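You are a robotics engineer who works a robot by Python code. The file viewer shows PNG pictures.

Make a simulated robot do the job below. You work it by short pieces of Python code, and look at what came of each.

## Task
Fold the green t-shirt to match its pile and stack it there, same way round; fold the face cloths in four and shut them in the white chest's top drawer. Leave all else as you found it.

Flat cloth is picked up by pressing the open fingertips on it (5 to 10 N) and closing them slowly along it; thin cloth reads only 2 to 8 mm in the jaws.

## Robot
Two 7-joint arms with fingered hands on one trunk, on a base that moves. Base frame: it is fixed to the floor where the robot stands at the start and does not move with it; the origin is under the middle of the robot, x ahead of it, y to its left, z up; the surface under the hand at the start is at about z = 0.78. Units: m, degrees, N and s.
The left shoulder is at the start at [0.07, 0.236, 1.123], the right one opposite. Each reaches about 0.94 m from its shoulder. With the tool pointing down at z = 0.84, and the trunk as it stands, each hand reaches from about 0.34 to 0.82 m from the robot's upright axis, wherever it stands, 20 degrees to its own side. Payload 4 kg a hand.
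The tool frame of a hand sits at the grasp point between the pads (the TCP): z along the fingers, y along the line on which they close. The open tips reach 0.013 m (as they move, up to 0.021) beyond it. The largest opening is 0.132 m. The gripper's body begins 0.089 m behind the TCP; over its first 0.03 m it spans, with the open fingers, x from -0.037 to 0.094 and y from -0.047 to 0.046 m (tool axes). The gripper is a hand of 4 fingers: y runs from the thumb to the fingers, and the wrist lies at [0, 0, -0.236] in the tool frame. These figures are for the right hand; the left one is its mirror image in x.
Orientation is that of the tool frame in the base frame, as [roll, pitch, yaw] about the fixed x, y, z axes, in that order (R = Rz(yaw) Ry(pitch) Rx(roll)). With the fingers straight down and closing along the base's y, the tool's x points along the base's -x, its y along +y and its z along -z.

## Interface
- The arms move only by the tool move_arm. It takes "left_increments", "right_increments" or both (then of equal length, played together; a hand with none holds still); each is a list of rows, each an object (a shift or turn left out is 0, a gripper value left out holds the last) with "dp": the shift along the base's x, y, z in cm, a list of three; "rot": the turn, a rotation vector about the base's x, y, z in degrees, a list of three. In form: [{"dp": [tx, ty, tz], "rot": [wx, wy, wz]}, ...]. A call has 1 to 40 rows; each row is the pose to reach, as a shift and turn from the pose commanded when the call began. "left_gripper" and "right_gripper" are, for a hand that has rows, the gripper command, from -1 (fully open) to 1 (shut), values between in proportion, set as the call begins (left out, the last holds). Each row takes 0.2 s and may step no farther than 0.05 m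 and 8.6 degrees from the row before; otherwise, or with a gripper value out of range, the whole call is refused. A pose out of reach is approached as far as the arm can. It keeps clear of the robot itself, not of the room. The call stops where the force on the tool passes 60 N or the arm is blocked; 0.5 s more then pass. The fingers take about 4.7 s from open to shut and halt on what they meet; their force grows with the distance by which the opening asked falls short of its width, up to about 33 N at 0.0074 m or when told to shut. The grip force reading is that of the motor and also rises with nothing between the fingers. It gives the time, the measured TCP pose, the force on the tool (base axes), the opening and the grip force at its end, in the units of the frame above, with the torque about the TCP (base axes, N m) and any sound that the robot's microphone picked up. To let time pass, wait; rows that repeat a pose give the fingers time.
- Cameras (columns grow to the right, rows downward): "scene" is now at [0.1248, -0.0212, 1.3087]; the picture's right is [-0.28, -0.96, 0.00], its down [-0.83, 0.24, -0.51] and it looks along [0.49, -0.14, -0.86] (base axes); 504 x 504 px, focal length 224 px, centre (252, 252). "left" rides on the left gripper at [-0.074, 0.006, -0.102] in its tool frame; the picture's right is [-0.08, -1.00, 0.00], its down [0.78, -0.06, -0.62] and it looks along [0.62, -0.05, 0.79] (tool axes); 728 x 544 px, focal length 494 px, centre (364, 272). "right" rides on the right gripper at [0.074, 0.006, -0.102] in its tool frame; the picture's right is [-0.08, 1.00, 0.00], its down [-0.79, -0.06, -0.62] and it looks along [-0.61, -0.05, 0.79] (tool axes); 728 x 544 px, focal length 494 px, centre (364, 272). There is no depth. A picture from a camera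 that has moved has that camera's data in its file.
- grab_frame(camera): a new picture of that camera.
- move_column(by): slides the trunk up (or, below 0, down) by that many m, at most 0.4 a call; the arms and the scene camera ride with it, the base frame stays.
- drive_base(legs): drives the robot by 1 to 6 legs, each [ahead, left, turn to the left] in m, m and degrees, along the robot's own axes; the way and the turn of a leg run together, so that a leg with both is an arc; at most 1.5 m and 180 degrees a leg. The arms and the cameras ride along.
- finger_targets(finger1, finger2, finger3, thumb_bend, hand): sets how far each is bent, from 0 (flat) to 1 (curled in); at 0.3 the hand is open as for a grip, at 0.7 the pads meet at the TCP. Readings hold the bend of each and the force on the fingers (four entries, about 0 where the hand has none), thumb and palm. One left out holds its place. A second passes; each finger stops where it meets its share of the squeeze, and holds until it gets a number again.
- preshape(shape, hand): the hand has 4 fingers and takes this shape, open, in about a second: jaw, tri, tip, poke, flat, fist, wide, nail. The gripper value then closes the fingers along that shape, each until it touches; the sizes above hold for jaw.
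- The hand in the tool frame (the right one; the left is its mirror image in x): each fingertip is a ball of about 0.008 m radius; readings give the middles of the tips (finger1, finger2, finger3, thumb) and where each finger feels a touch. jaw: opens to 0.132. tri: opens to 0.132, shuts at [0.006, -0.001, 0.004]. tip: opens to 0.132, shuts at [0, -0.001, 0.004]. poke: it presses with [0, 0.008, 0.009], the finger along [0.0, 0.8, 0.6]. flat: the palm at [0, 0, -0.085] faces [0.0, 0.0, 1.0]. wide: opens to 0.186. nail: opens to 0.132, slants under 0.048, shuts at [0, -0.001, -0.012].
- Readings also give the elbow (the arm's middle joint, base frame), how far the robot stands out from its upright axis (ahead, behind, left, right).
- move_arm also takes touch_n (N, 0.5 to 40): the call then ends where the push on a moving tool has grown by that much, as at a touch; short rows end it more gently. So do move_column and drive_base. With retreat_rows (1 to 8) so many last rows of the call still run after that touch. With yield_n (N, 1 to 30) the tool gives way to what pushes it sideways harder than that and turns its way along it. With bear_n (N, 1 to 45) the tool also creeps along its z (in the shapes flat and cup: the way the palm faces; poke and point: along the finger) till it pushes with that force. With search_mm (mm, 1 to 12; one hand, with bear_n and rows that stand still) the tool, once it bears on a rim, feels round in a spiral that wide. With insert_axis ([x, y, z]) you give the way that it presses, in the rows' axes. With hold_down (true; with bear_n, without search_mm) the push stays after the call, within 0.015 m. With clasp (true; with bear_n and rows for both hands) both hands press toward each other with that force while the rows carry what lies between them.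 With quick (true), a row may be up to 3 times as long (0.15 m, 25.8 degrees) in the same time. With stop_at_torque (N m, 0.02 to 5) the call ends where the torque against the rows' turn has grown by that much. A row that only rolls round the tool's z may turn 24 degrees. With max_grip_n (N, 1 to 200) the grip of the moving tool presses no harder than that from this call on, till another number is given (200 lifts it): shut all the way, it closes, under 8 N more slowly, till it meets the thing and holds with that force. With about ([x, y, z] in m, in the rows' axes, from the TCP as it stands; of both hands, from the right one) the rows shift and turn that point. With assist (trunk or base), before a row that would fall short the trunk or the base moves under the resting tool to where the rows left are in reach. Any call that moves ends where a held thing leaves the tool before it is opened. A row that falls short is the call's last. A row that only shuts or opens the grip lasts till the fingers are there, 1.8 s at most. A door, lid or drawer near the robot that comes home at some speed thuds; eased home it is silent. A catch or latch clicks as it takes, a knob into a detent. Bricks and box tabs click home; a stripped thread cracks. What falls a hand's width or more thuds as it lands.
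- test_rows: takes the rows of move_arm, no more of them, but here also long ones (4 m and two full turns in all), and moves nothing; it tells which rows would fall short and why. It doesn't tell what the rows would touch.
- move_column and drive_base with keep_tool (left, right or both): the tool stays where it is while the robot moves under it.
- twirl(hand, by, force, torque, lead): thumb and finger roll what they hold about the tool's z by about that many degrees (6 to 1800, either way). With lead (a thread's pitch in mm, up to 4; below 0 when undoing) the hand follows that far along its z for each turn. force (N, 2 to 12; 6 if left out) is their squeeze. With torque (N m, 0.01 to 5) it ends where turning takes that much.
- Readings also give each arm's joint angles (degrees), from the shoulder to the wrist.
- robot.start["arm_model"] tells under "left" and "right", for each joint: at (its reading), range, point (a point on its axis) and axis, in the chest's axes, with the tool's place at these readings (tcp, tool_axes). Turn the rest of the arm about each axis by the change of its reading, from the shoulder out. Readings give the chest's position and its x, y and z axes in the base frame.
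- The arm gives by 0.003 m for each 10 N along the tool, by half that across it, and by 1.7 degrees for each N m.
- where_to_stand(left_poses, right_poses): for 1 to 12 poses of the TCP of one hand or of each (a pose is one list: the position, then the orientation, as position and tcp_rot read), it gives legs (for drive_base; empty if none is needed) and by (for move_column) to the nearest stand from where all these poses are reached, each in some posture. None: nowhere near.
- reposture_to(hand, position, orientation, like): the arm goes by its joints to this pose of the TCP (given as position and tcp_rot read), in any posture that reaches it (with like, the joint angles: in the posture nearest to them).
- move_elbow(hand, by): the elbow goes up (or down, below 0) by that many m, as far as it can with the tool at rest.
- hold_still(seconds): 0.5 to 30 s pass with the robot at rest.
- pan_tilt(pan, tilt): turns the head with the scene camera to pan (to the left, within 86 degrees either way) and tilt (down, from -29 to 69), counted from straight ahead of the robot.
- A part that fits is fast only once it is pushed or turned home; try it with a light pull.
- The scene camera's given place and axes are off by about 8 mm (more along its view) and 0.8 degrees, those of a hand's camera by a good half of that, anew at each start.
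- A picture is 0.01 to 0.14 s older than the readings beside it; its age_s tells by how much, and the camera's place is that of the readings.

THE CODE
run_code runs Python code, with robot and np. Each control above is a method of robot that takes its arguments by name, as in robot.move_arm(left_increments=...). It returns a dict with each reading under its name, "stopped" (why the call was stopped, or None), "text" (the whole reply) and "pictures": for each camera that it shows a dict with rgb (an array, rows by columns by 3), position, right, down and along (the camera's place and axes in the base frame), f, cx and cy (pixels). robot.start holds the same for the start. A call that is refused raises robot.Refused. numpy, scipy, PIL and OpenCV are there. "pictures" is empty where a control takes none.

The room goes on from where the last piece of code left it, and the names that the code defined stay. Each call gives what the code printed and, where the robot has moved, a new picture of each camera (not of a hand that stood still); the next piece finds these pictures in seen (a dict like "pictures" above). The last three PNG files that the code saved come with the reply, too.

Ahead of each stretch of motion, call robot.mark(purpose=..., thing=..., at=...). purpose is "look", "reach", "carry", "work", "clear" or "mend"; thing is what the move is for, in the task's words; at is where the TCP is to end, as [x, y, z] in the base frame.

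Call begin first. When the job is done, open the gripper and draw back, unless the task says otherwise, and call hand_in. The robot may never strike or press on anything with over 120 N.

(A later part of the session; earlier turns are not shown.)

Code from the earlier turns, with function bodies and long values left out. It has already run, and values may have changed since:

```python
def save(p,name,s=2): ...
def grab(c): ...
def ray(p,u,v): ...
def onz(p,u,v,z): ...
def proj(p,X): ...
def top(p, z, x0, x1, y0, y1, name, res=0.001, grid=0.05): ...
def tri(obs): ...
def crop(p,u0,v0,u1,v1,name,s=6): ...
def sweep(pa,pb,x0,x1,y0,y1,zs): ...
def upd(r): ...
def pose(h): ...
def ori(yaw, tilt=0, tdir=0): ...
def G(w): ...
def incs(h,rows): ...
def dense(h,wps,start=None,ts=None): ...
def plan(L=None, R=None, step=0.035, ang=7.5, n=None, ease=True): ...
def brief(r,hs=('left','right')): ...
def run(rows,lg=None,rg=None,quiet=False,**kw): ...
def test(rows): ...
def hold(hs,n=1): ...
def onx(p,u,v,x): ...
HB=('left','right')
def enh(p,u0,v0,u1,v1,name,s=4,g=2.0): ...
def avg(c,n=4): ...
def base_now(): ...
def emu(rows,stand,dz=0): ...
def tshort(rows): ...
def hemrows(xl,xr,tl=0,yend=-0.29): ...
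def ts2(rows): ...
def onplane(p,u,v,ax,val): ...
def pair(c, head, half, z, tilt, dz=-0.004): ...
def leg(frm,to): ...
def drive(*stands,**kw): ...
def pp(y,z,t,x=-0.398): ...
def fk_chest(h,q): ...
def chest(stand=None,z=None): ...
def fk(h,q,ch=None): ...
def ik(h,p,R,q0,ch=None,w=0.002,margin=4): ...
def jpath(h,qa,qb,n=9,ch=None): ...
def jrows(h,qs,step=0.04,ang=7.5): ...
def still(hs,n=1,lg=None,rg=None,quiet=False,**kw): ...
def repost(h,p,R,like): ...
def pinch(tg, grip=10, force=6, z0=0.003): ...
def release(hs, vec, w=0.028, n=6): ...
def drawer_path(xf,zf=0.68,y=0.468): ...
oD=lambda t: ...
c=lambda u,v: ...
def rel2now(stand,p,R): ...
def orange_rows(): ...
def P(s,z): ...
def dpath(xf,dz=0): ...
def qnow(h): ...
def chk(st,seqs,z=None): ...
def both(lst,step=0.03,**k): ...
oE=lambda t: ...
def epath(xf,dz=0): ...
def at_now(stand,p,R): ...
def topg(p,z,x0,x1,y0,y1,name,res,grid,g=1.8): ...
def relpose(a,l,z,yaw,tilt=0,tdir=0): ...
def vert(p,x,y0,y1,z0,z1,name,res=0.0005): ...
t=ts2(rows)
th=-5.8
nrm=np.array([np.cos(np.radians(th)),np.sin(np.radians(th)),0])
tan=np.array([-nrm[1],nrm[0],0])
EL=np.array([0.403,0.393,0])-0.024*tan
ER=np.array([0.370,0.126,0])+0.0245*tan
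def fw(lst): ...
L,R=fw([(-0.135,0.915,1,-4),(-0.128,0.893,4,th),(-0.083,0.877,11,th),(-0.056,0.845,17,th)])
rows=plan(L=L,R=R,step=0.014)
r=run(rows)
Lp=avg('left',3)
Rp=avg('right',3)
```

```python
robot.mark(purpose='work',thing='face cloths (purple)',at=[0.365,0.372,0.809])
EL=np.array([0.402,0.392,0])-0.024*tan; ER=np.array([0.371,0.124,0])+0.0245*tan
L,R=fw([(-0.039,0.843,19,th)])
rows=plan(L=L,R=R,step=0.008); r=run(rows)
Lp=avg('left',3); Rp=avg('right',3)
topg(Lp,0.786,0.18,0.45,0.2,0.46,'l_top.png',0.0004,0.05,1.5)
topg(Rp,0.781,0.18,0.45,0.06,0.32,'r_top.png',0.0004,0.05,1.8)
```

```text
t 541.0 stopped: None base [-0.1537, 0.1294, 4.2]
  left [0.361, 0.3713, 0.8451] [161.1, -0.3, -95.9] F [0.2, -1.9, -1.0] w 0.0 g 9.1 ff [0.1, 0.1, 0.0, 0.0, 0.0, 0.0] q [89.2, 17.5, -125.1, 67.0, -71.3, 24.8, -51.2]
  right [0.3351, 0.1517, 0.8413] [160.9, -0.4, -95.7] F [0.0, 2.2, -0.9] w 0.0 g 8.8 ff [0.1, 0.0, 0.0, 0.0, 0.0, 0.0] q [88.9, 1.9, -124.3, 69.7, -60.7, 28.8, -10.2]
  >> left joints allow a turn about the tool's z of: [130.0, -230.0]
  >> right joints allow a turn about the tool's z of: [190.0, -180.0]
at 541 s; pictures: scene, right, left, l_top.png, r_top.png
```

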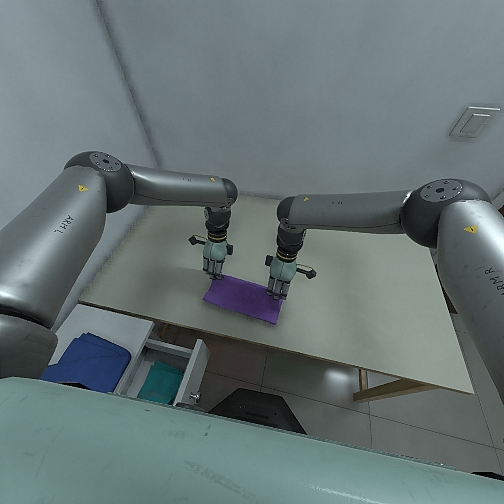

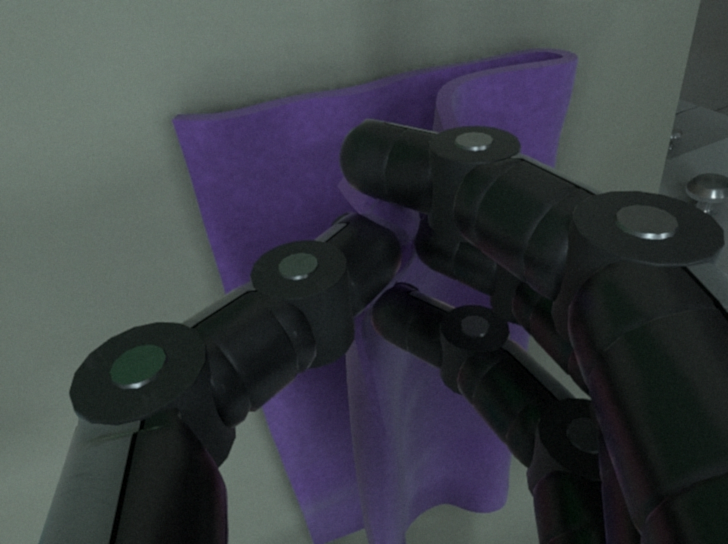

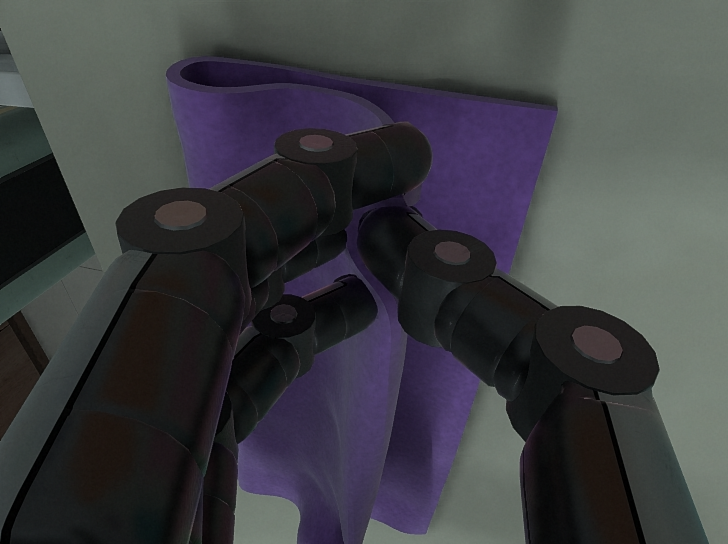

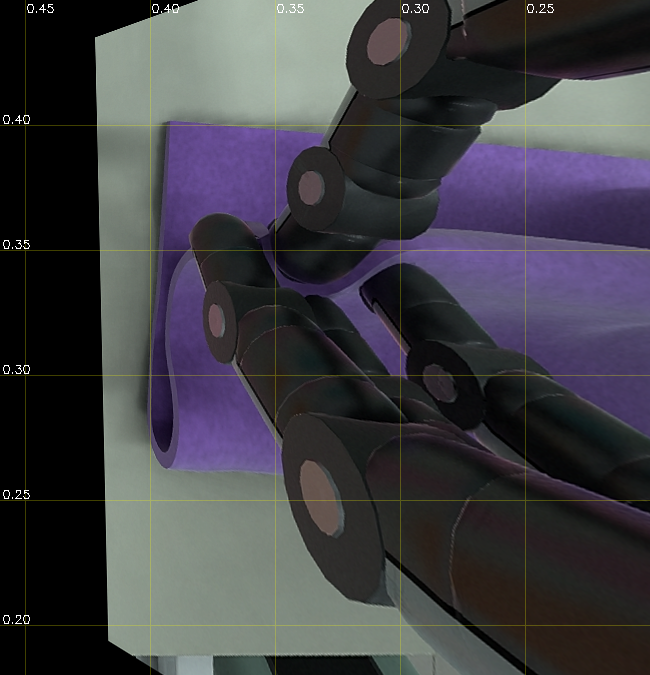

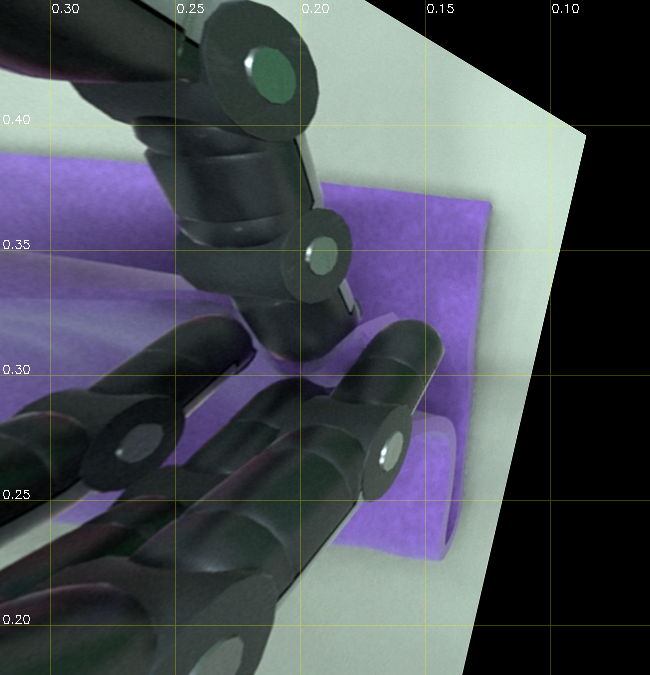

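```python
ER=np.array([0.370,0.124,0])+0.0245*tan
L=[(EL+nrm*-0.036+[0,0,0.833],ori(180+th,20,180+th)),(EL+nrm*-0.036+[0,0,0.809],ori(180+th,20,180+th))]
R=[(ER+nrm*-0.029+[0,0,0.831],ori(180+th,20,180+th)),(ER+nrm*-0.031+[0,0,0.805],ori(180+th,20,180+th))]
rows=plan(L=L,R=R,step=0.01); r=run(rows)
Lp=avg('left',3); Rp=avg('right',3)
topg(Lp,0.786,0.18,0.45,0.2,0.46,'l_top.png',0.0004,0.05,1.5)
topg(Rp,0.781,0.18,0.45,0.06,0.32,'r_top.png',0.0004,0.05,1.8)
```

```text
t 542.8 stopped: None base [-0.1537, 0.1294, 4.2]
  left [0.3636, 0.3724, 0.8087] [159.9, 0.0, -95.9] F [-0.3, -2.4, 1.0] w 0.0 g 9.2 ff [0.0, 0.0, 0.1, 0.1, 0.1, 0.0] q [84.5, 13.2, -127.7, 58.1, -69.8, 27.0, -54.4]
  right [0.3421, 0.1518, 0.8057] [160.1, 0.3, -95.9] F [0.4, 3.0, 1.2] w 0.0 g 9.2 ff [0.0, 0.0, 0.2, 0.0, 0.0, 0.0] q [84.6, -0.7, -127.0, 61.8, -58.5, 30.7, -13.6]
  >> left joints allow a turn about the tool's z of: [130.0, -230.0]
  >> right joints allow a turn about the tool's z of: [200.0, -170.0]
at 543 s; pictures: scene, right, left, l_top.png, r_top.png
```

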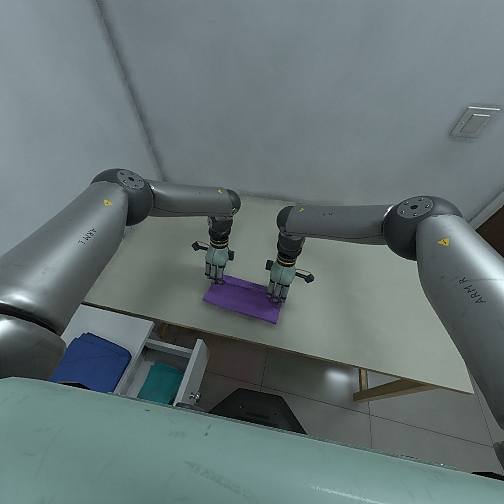

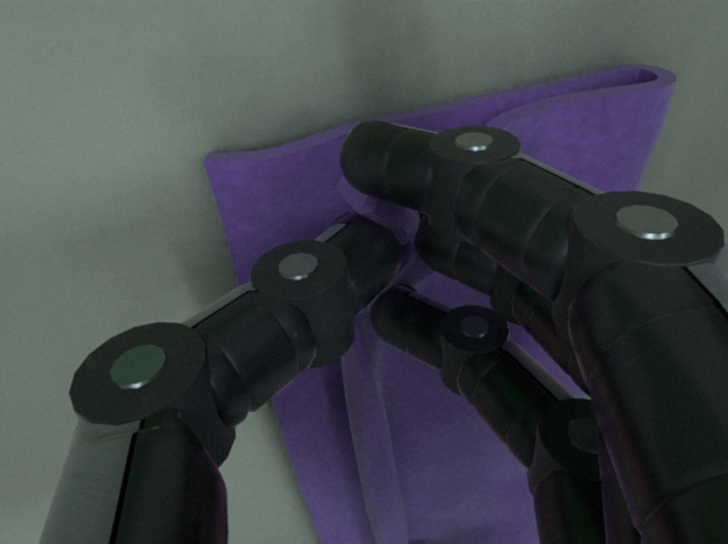

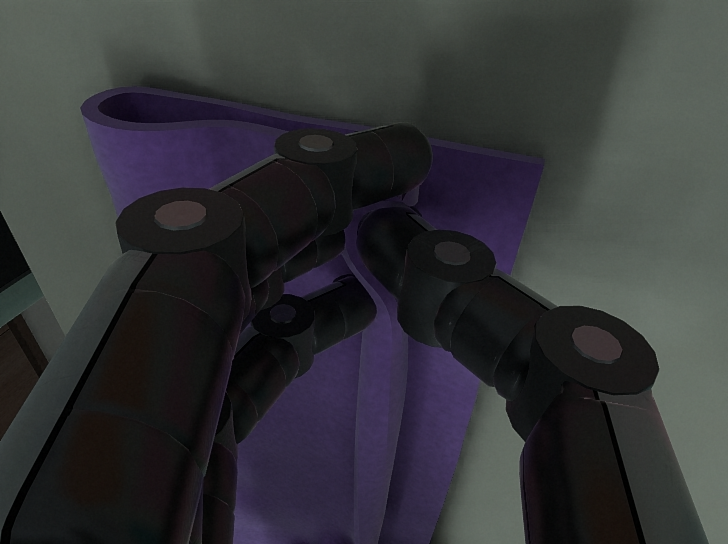

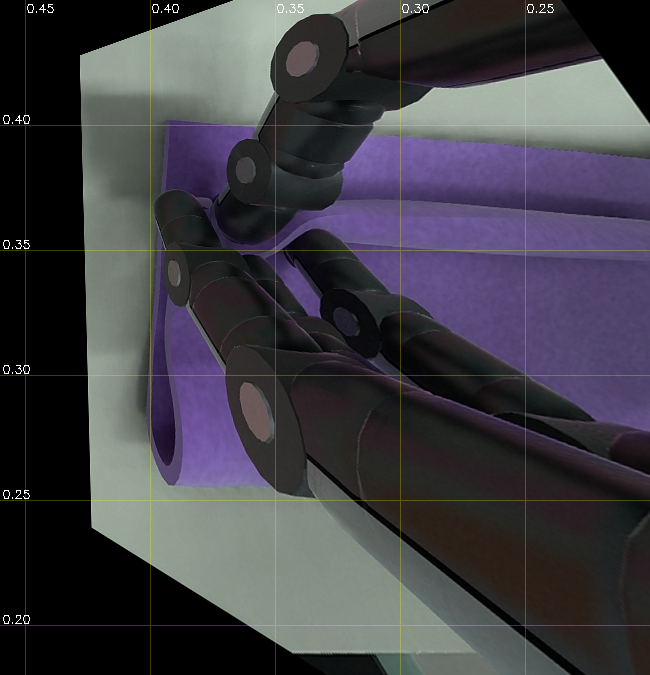

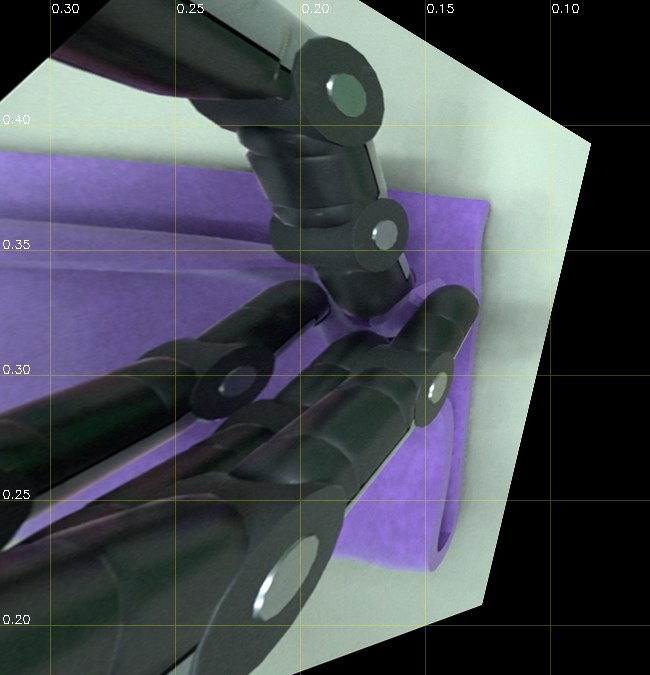

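```python
robot.mark(purpose='clear',thing='face cloths (purple)',at=[0.40,0.37,0.87])
r=release(HB,nrm*0.012+[0,0,0.004],w=0.028,n=7)
pl,Rl=pose('left'); pr,Rr=pose('right')
L=[(pl+nrm*0.02+[0,0,0.007],Rl),(pl+nrm*0.028+[0,0,0.05],ori(180+th,14,180+th))]
R=[(pr+nrm*0.02+[0,0,0.007],Rr),(pr+nrm*0.028+[0,0,0.05],ori(180+th,14,180+th))]
r=run(plan(L=L,R=R,step=0.012))
Lp=avg('left',3); Rp=avg('right',3); S=avg('scene',3)
topg(Lp,0.79,0.18,0.45,0.2,0.46,'l_top.png',0.0004,0.05,1.5)
topg(Rp,0.785,0.18,0.45,0.06,0.32,'r_top.png',0.0004,0.05,1.8)
topg(S,0.788,0.15,0.5,0.05,0.5,'s_top.png',0.0006,0.05,1.3)
```

```text
t 545.4 stopped: None base [-0.1537, 0.1294, 4.2]
  left [0.3753, 0.3724, 0.8122] [160.0, 0.1, -95.8] F [0.3, 0.6, -0.9] w 0.0284 g 0.1 ff [0.0, 0.0, 0.0, 0.0, 0.0, 0.0] q [84.5, 11.1, -128.9, 54.0, -70.4, 29.4, -56.3]
  right [0.3533, 0.1504, 0.8089] [160.1, 0.2, -95.9] F [-0.3, 0.0, -0.4] w 0.0277 g 0.1 ff [0.0, 0.1, 0.0, 0.0, 0.1, 0.0] q [84.8, -1.8, -128.0, 58.9, -59.0, 32.9, -15.0]
  >> left joints allow a turn about the tool's z of: [130.0, -240.0]
  >> right joints allow a turn about the tool's z of: [200.0, -170.0]
t 547.4 stopped: None base [-0.1537, 0.1294, 4.2]
  left [0.4028, 0.3692, 0.8631] [165.8, 0.1, -95.6] F [0.3, 0.5, -0.5] w 0.0284 g 0.0 ff [0.0, 0.0, 0.1, 0.0, 0.0, 0.1] q [90.7, 15.8, -124.4, 62.5, -70.7, 24.3, -52.7]
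  right [0.3817, 0.1475, 0.8596] [166.0, 0.1, -95.9] F [-0.3, 0.0, -0.2] w 0.0277 g 0.0 ff [0.0, 0.1, 0.0, 0.1, 0.0, 0.0] q [91.3, 1.4, -124.8, 66.1, -61.0, 28.1, -12.6]
  >> left joints allow a turn about the tool's z of: [130.0, -230.0]
  >> right joints allow a turn about the tool's z of: [200.0, -170.0]
at 547 s; pictures: scene, right, left, l_top.png, r_top.png, s_top.png
```

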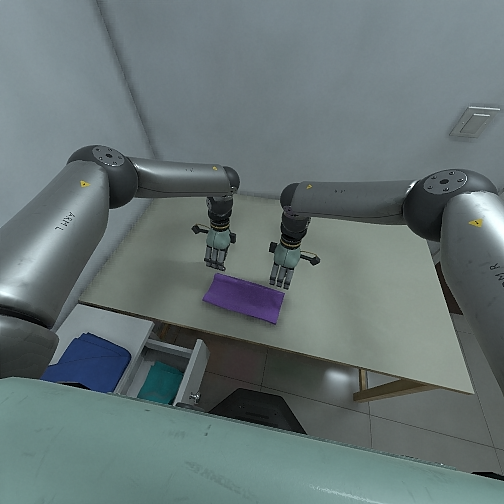

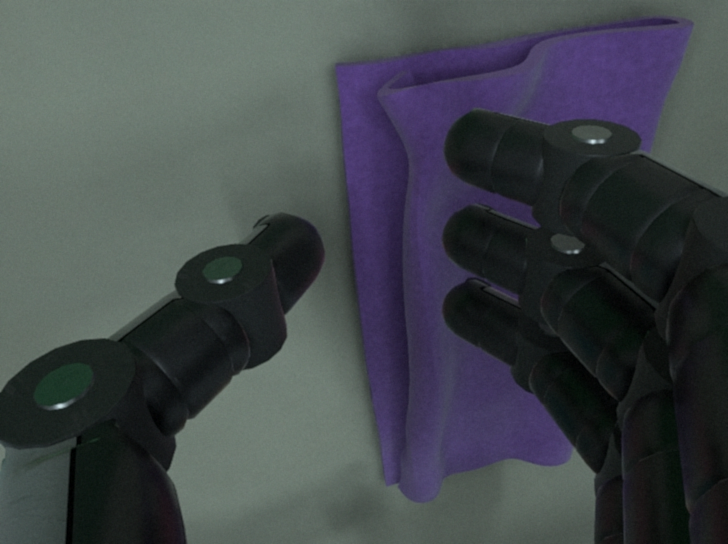

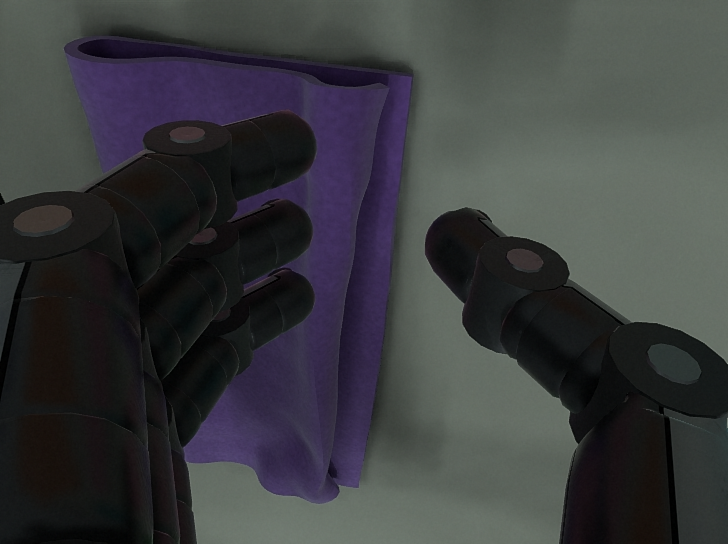

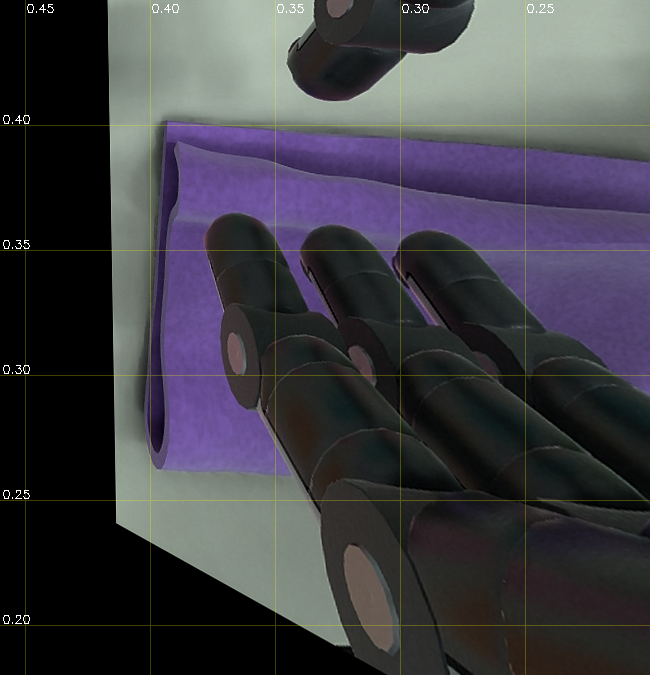

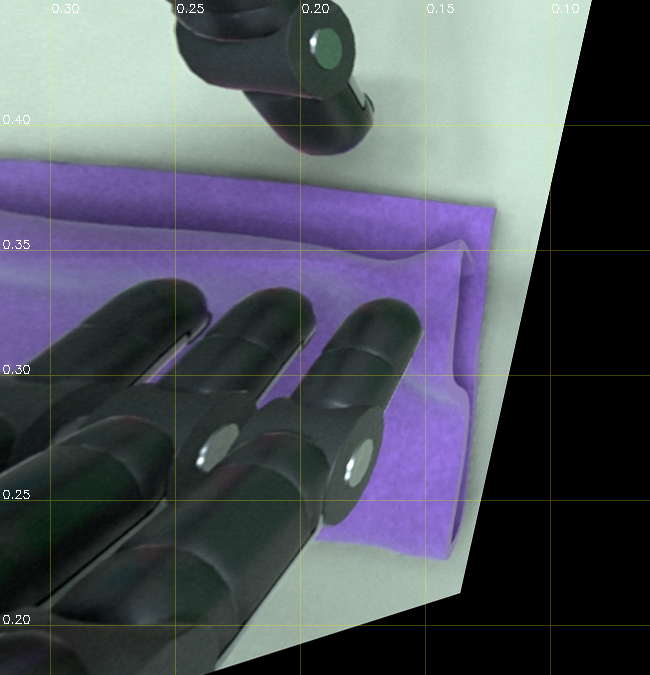

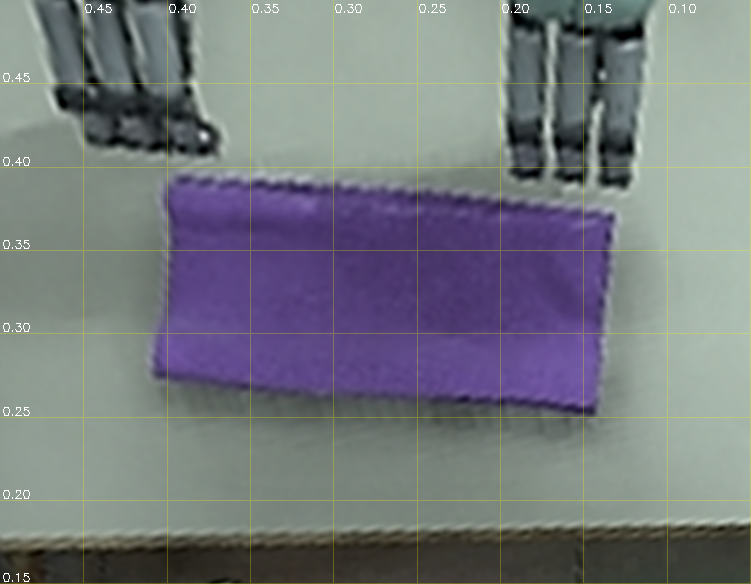

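```python
Lp=avg('left',4); Rp=avg('right',4); S=avg('scene',4)
enh(Rp,300,0,728,300,'r_e.png',s=3,g=2.3); enh(Lp,40,10,460,300,'l_e.png',s=3,g=2.2); enh(Lp,170,400,420,544,'l_e2.png',s=4,g=2.2)
```

```text
at 547 s; pictures: r_e.png, l_e.png, l_e2.png
```

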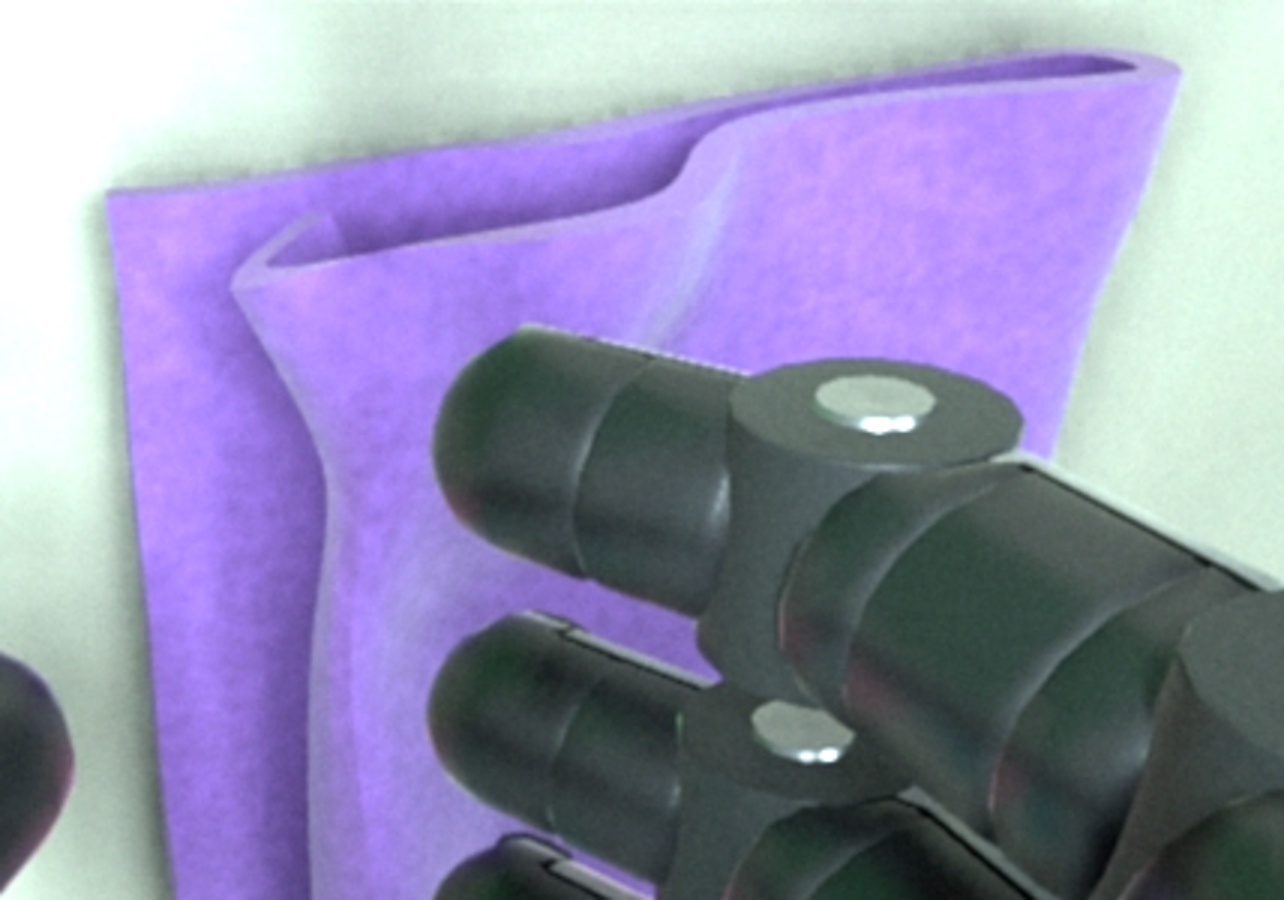

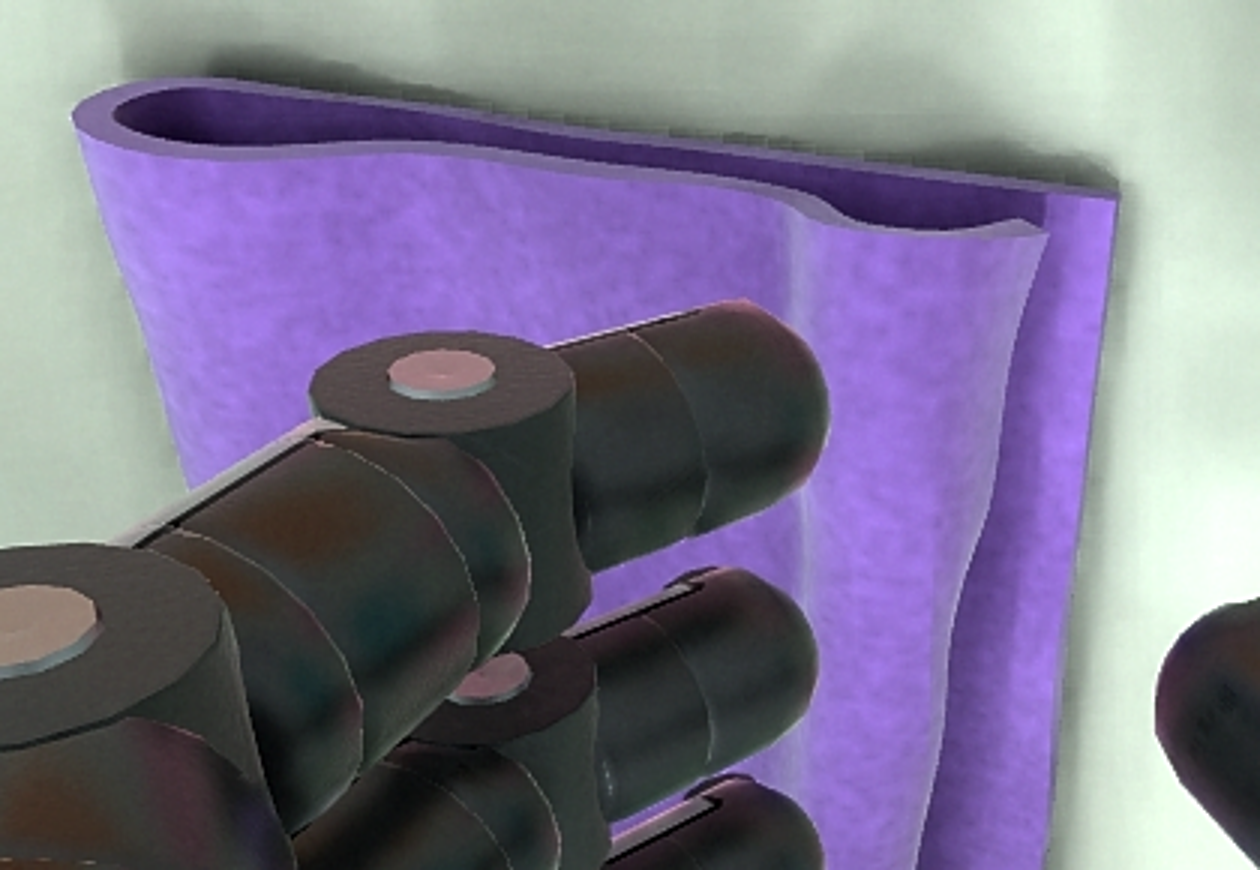

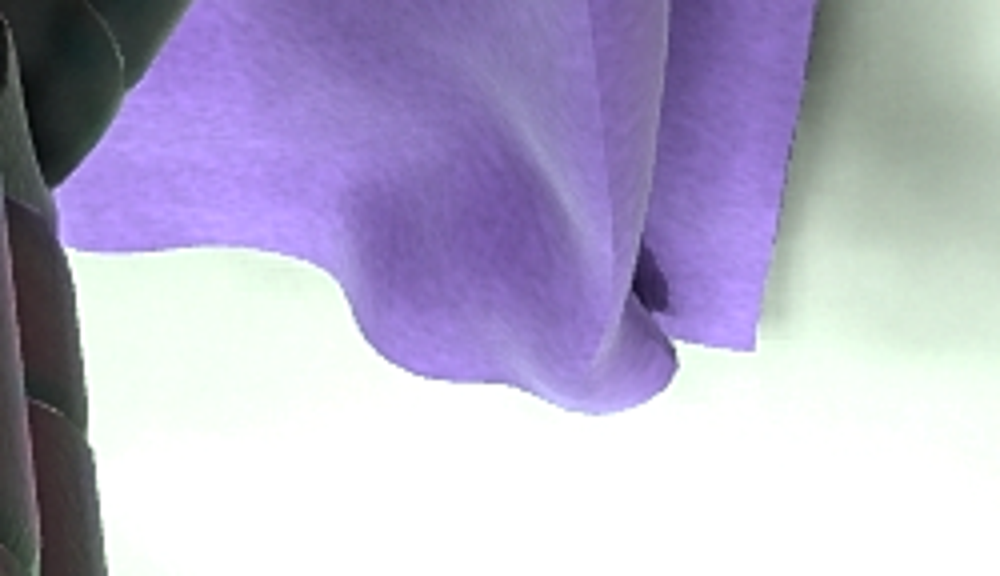

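```python
E0=np.array([0.333,0.397,0]); E1=np.array([0.305,0.130,0])
def dirv(a): return np.array([np.cos(np.radians(a)),np.sin(np.radians(a)),0])
P0=E0+0.021*dirv(266.7)
robot.mark(purpose='reach',thing='face cloths (purple)',at=[*np.round(P0[:2],3),0.802])
pk=relpose(0.43,-0.26,0.94,180)
print(pk[0])
pr,Rr=pose('right')
L=[((0.375,0.375,0.875),ori(220,4,200)),(P0+[0,0,0.85],ori(266.7,7,266.7))]
R=[((pr+pk[0])/2+[0.01,0,0.015],ori(179,6,180)),pk]
rows=plan(L=L,R=R,step=0.035); t=ts2(rows); print(t,len(rows['left']))
if 'every row' in t:
    r=run(rows,lg=G(0.04))
    Lp=avg('left',3); S=avg('scene',3)
    topg(Lp,0.787,0.18,0.48,0.2,0.48,'l_top.png',0.0004,0.05,1.5)
    topg(S,0.788,0.15,0.5,0.05,0.5,'s_top.png',0.0006,0.05,1.3)
```

```text
[ 0.29418716 -0.09840934  0.94      ]
every row is in reach 14
t 551.2 stopped: None base [-0.1537, 0.1294, 4.2]
  left [0.3319, 0.3758, 0.8494] [173.2, 0.2, -3.4] F [0.6, 0.2, -0.7] w 0.0396 g 0.1 ff [0.0, 0.1, 0.0, 0.0, 0.1, 0.0] q [80.7, 43.5, -104.4, 97.7, -65.3, -4.7, 45.3]
  right [0.2939, -0.099, 0.94] [179.9, -0.2, -85.5] F [-0.2, -0.1, -0.1] w 0.0277 g 0.0 ff [0.0, 0.0, 0.0, 0.0, 0.0, 0.0] q [107.5, 50.8, -124.5, 122.3, -66.8, -1.7, -22.5]
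  >> left joints allow a turn about the tool's z of: [230.0, -130.0]
  >> right joints allow a turn about the tool's z of: [190.0, -150.0]
at 551 s; pictures: scene, right, left, l_top.png, s_top.png
```

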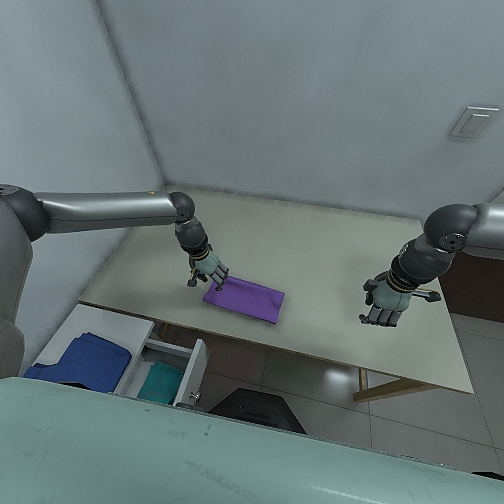

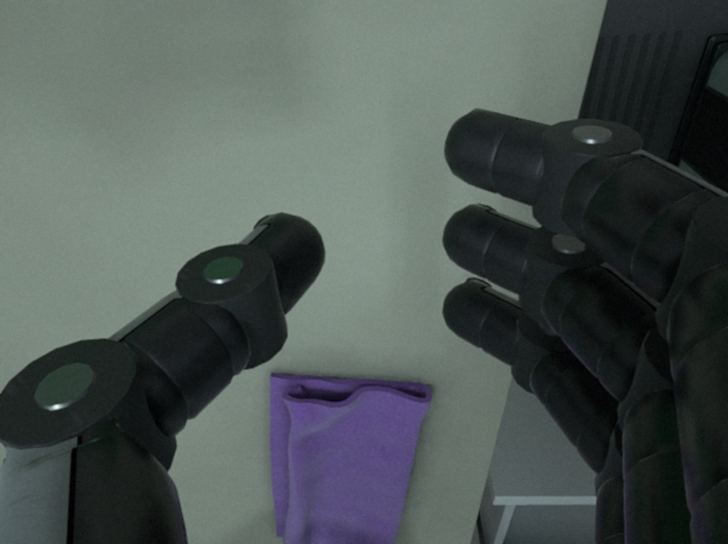

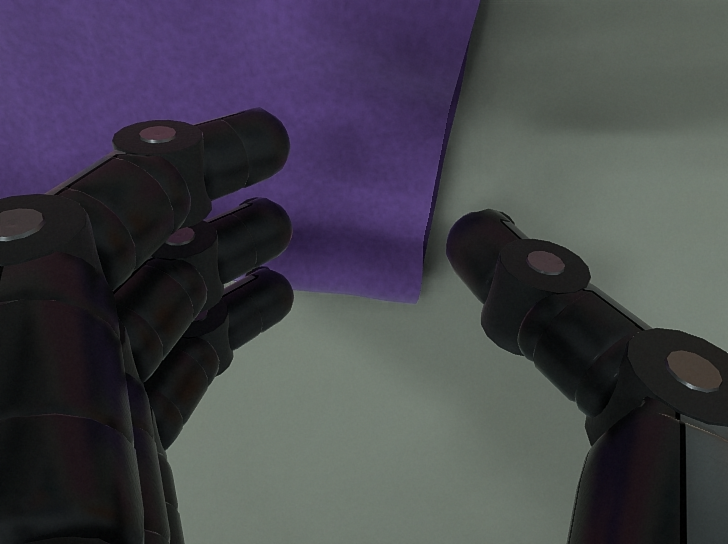

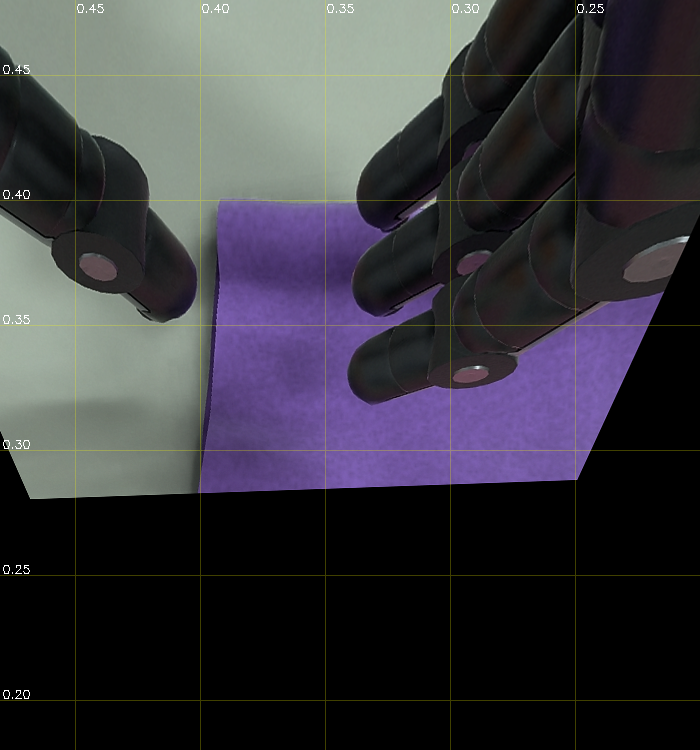

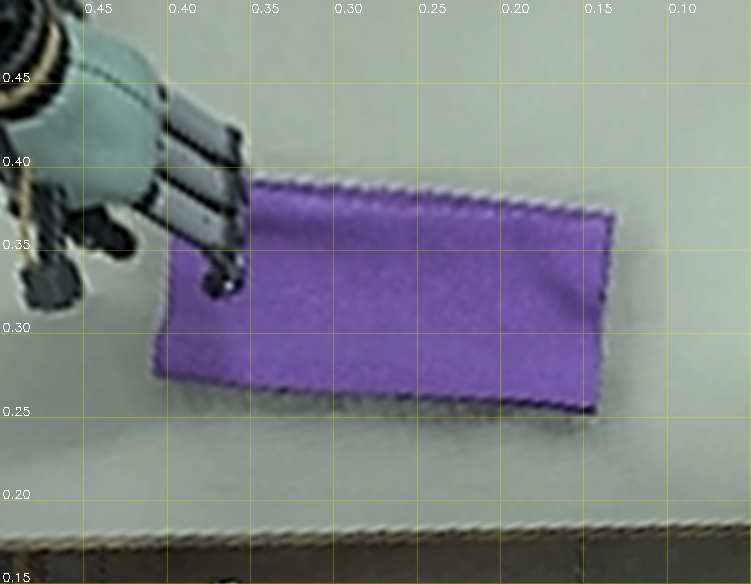

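```python
o=ori(266.7,7,266.7)
r=run(plan(L=[(P0+[0,0,0.82],o),(P0+[0,0,0.802],o)],step=0.02),quiet=True)
r=still(('left',),4,bear_n=6)
r=still(('left',),1,lg=1,bear_n=6,max_grip_n=10); print(r['left_fingertips'])
```

```text
t 554.3 stopped: None base [-0.1537, 0.1294, 4.2]
  left [0.3318, 0.376, 0.8013] [173.0, -0.3, -3.0] F [-1.0, 1.0, 7.2] w 0.0396 g 0.1 ff [0.0, 0.0, 0.1, 0.0, 4.4, 0.0] q [75.5, 41.8, -105.5, 92.5, -60.0, -6.9, 41.7]
  >> left joints allow a turn about the tool's z of: [230.0, -140.0]
t 556.9 stopped: None base [-0.1537, 0.1294, 4.2]
  left [0.3324, 0.3738, 0.8021] [172.7, -0.3, -3.1] F [-0.6, -2.1, 5.2] w 0.0026 g 9.8 ff [0.0, 0.1, 0.1, 0.0, 0.0, 0.1] q [75.5, 41.7, -105.3, 92.5, -60.1, -6.7, 41.6]
  >> left joints allow a turn about the tool's z of: [230.0, -140.0]
[[-0.0235, 0.0093, 0.0045], [0.0, 0.014, 0.0064], [0.0227, 0.0073, 0.0049], [-0.0001, -0.0102, 0.0027]]
at 557 s; pictures: scene, left
```

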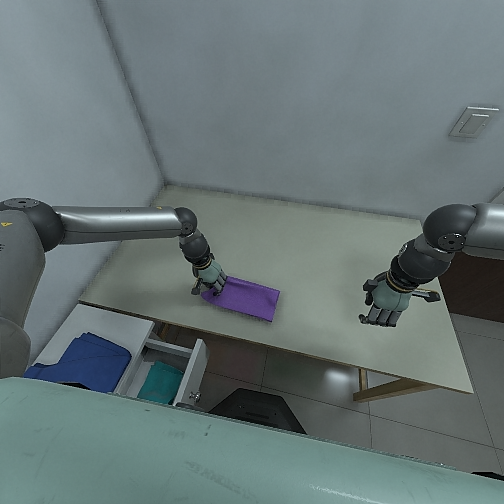

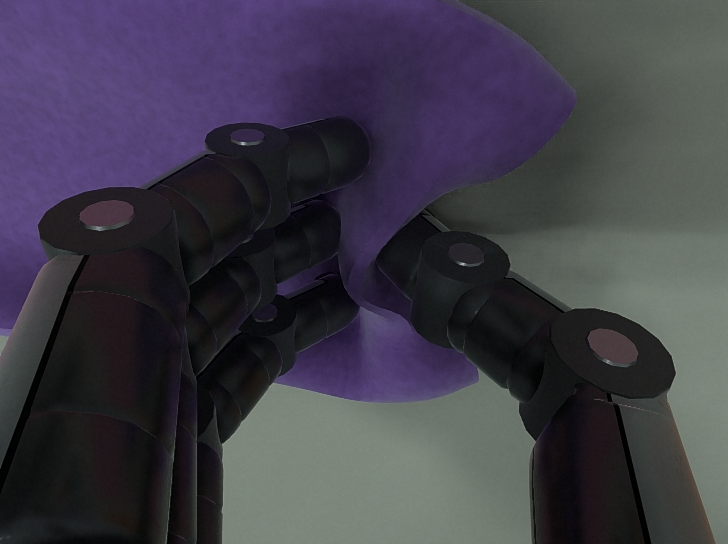

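```python
S=avg('scene',4); Rp=avg('right',3)
topg(S,0.788,0.15,0.5,0.05,0.5,'s_top.png',0.0006,0.05,1.3)
topg(Rp,0.781,0.15,0.5,0.05,0.5,'r_top.png',0.0006,0.05,1.6)
```

```text
at 557 s; pictures: s_top.png, r_top.png
```

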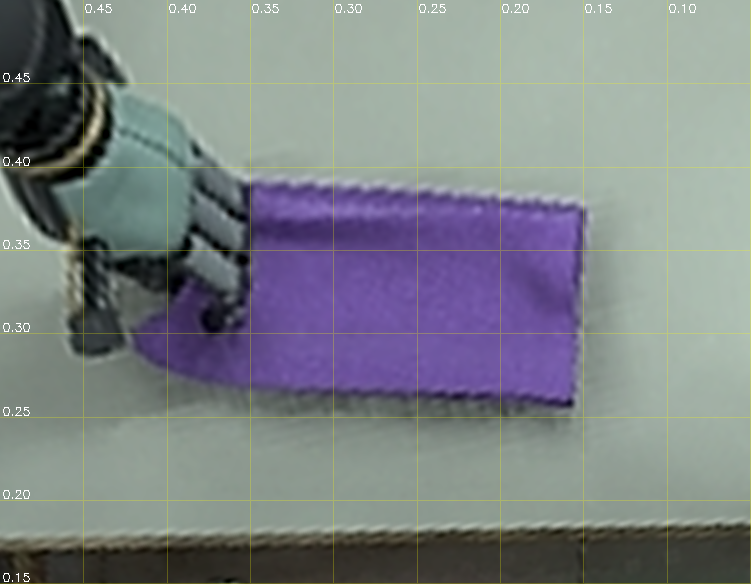

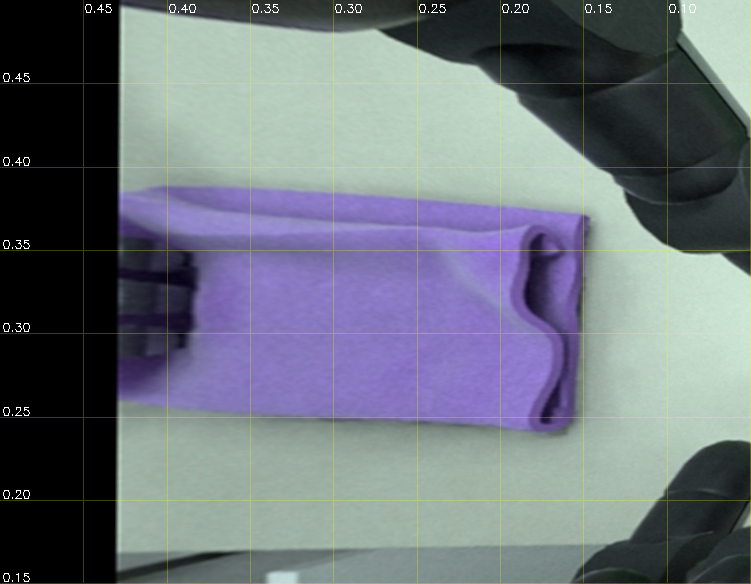

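```python
E1=np.array([0.309,0.145,0]); Pp=pose('left')[0].copy(); Pp[2]=0
PF=E1-0.047*dirv(265); dv=(PF-Pp)/np.linalg.norm(PF-Pp); print(PF,np.linalg.norm(PF-Pp),np.degrees(np.arctan2(dv[1],dv[0])))
robot.mark(purpose='work',thing='face cloths (purple)',at=[*np.round(PF[:2],3),0.817])
L=[(Pp+dv*0.008+[0,0,0.835],ori(266.5,5,266)),(Pp+dv*0.044+[0,0,0.88],ori(266,0,86)),(Pp+dv*0.104+[0,0,0.895],ori(265.5,8,85)),(Pp+dv*0.147+[0,0,0.876],ori(265,16,85)),(Pp+dv*0.166+[0,0,0.848],ori(265,20,85))]
rows=plan(L=L,step=0.016); t=ts2(rows); print(t,len(rows['left']))
if 'every row' in t:
    r=run(rows)
    Lp=avg('left',3); S=avg('scene',3)
    topg(Lp,0.787,0.2,0.45,0.08,0.36,'l_top.png',0.0004,0.05,1.5)
    topg(S,0.788,0.15,0.5,0.05,0.5,'s_top.png',0.0006,0.05,1.3)
```

```text
[0.31309632 0.19182115 0.        ] 0.18299981862683218 -96.05509263469911
every row is in reach 17
t 561.1 stopped: None base [-0.1537, 0.1294, 4.2]
  left [0.3146, 0.2104, 0.8451] [-159.7, 0.1, -5.0] F [0.3, 0.7, -0.6] w 0.002 g 10.0 ff [0.0, 0.1, 0.0, 0.1, 0.0, 0.0] q [92.2, -7.4, -126.9, 84.5, -73.2, 2.9, 82.5]
  >> left joints allow a turn about the tool's z of: [260.0, -90.0]
at 561 s; pictures: scene, left, l_top.png, s_top.png
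```

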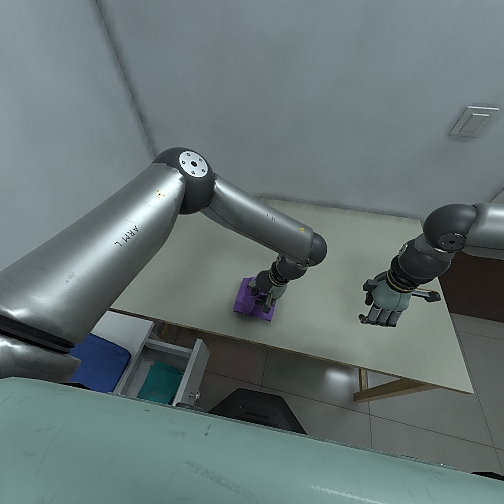

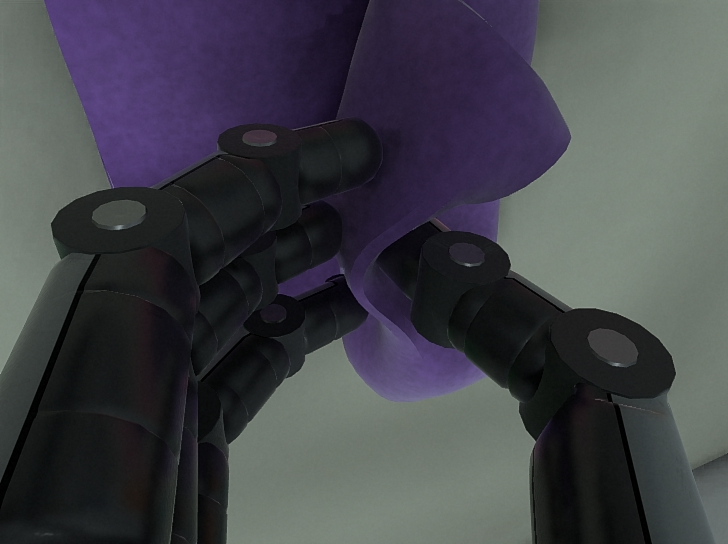

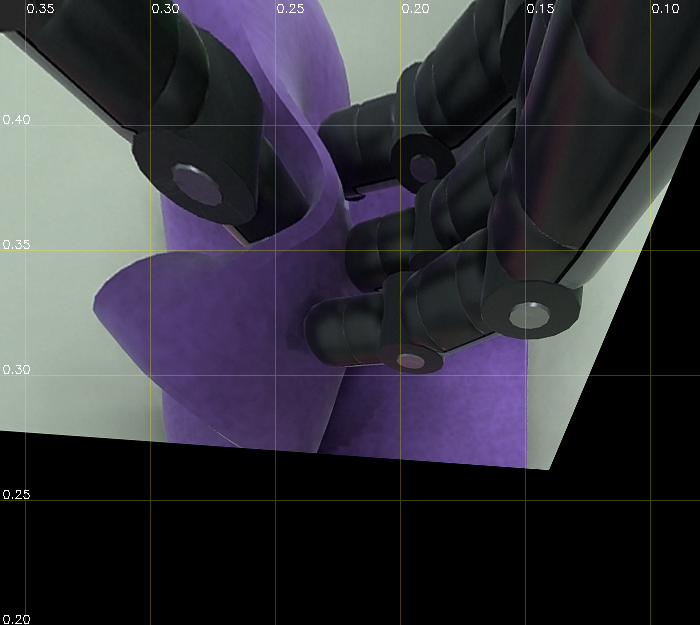

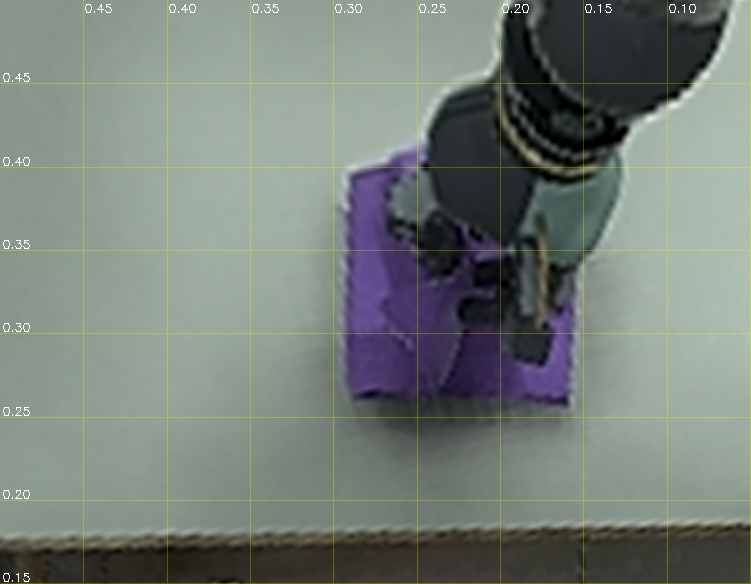

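```python
E1=np.array([0.309,0.147,0]); PF=E1-0.047*dirv(265)
L=[(PF-dv*0.004+[0,0,0.831],ori(265,23,85)),(PF+[0,0,0.817],ori(265,26,85))]
r=run(plan(L=L,step=0.01))
Lp=avg('left',3); S=avg('scene',3); Rp=avg('right',3)
topg(Lp,0.787,0.2,0.45,0.08,0.36,'l_top.png',0.0004,0.05,1.5)
topg(S,0.788,0.15,0.5,0.05,0.5,'s_top.png',0.0006,0.05,1.3)
enh(Rp,220,330,480,544,'r_e.png',s=4,g=1.8)
```

```text
t 562.5 stopped: None base [-0.1537, 0.1294, 4.2]
  left [0.313, 0.1939, 0.8173] [-153.8, 0.0, -5.1] F [0.4, 0.4, 0.1] w 0.002 g 10.0 ff [0.0, 0.0, 0.0, 0.0, 0.0, 0.0] q [86.7, -16.6, -131.0, 72.8, -76.5, 4.3, 81.5]
  >> left joints allow a turn about the tool's z of: [260.0, -90.0]
at 563 s; pictures: scene, left, l_top.png, s_top.png, r_e.png
```

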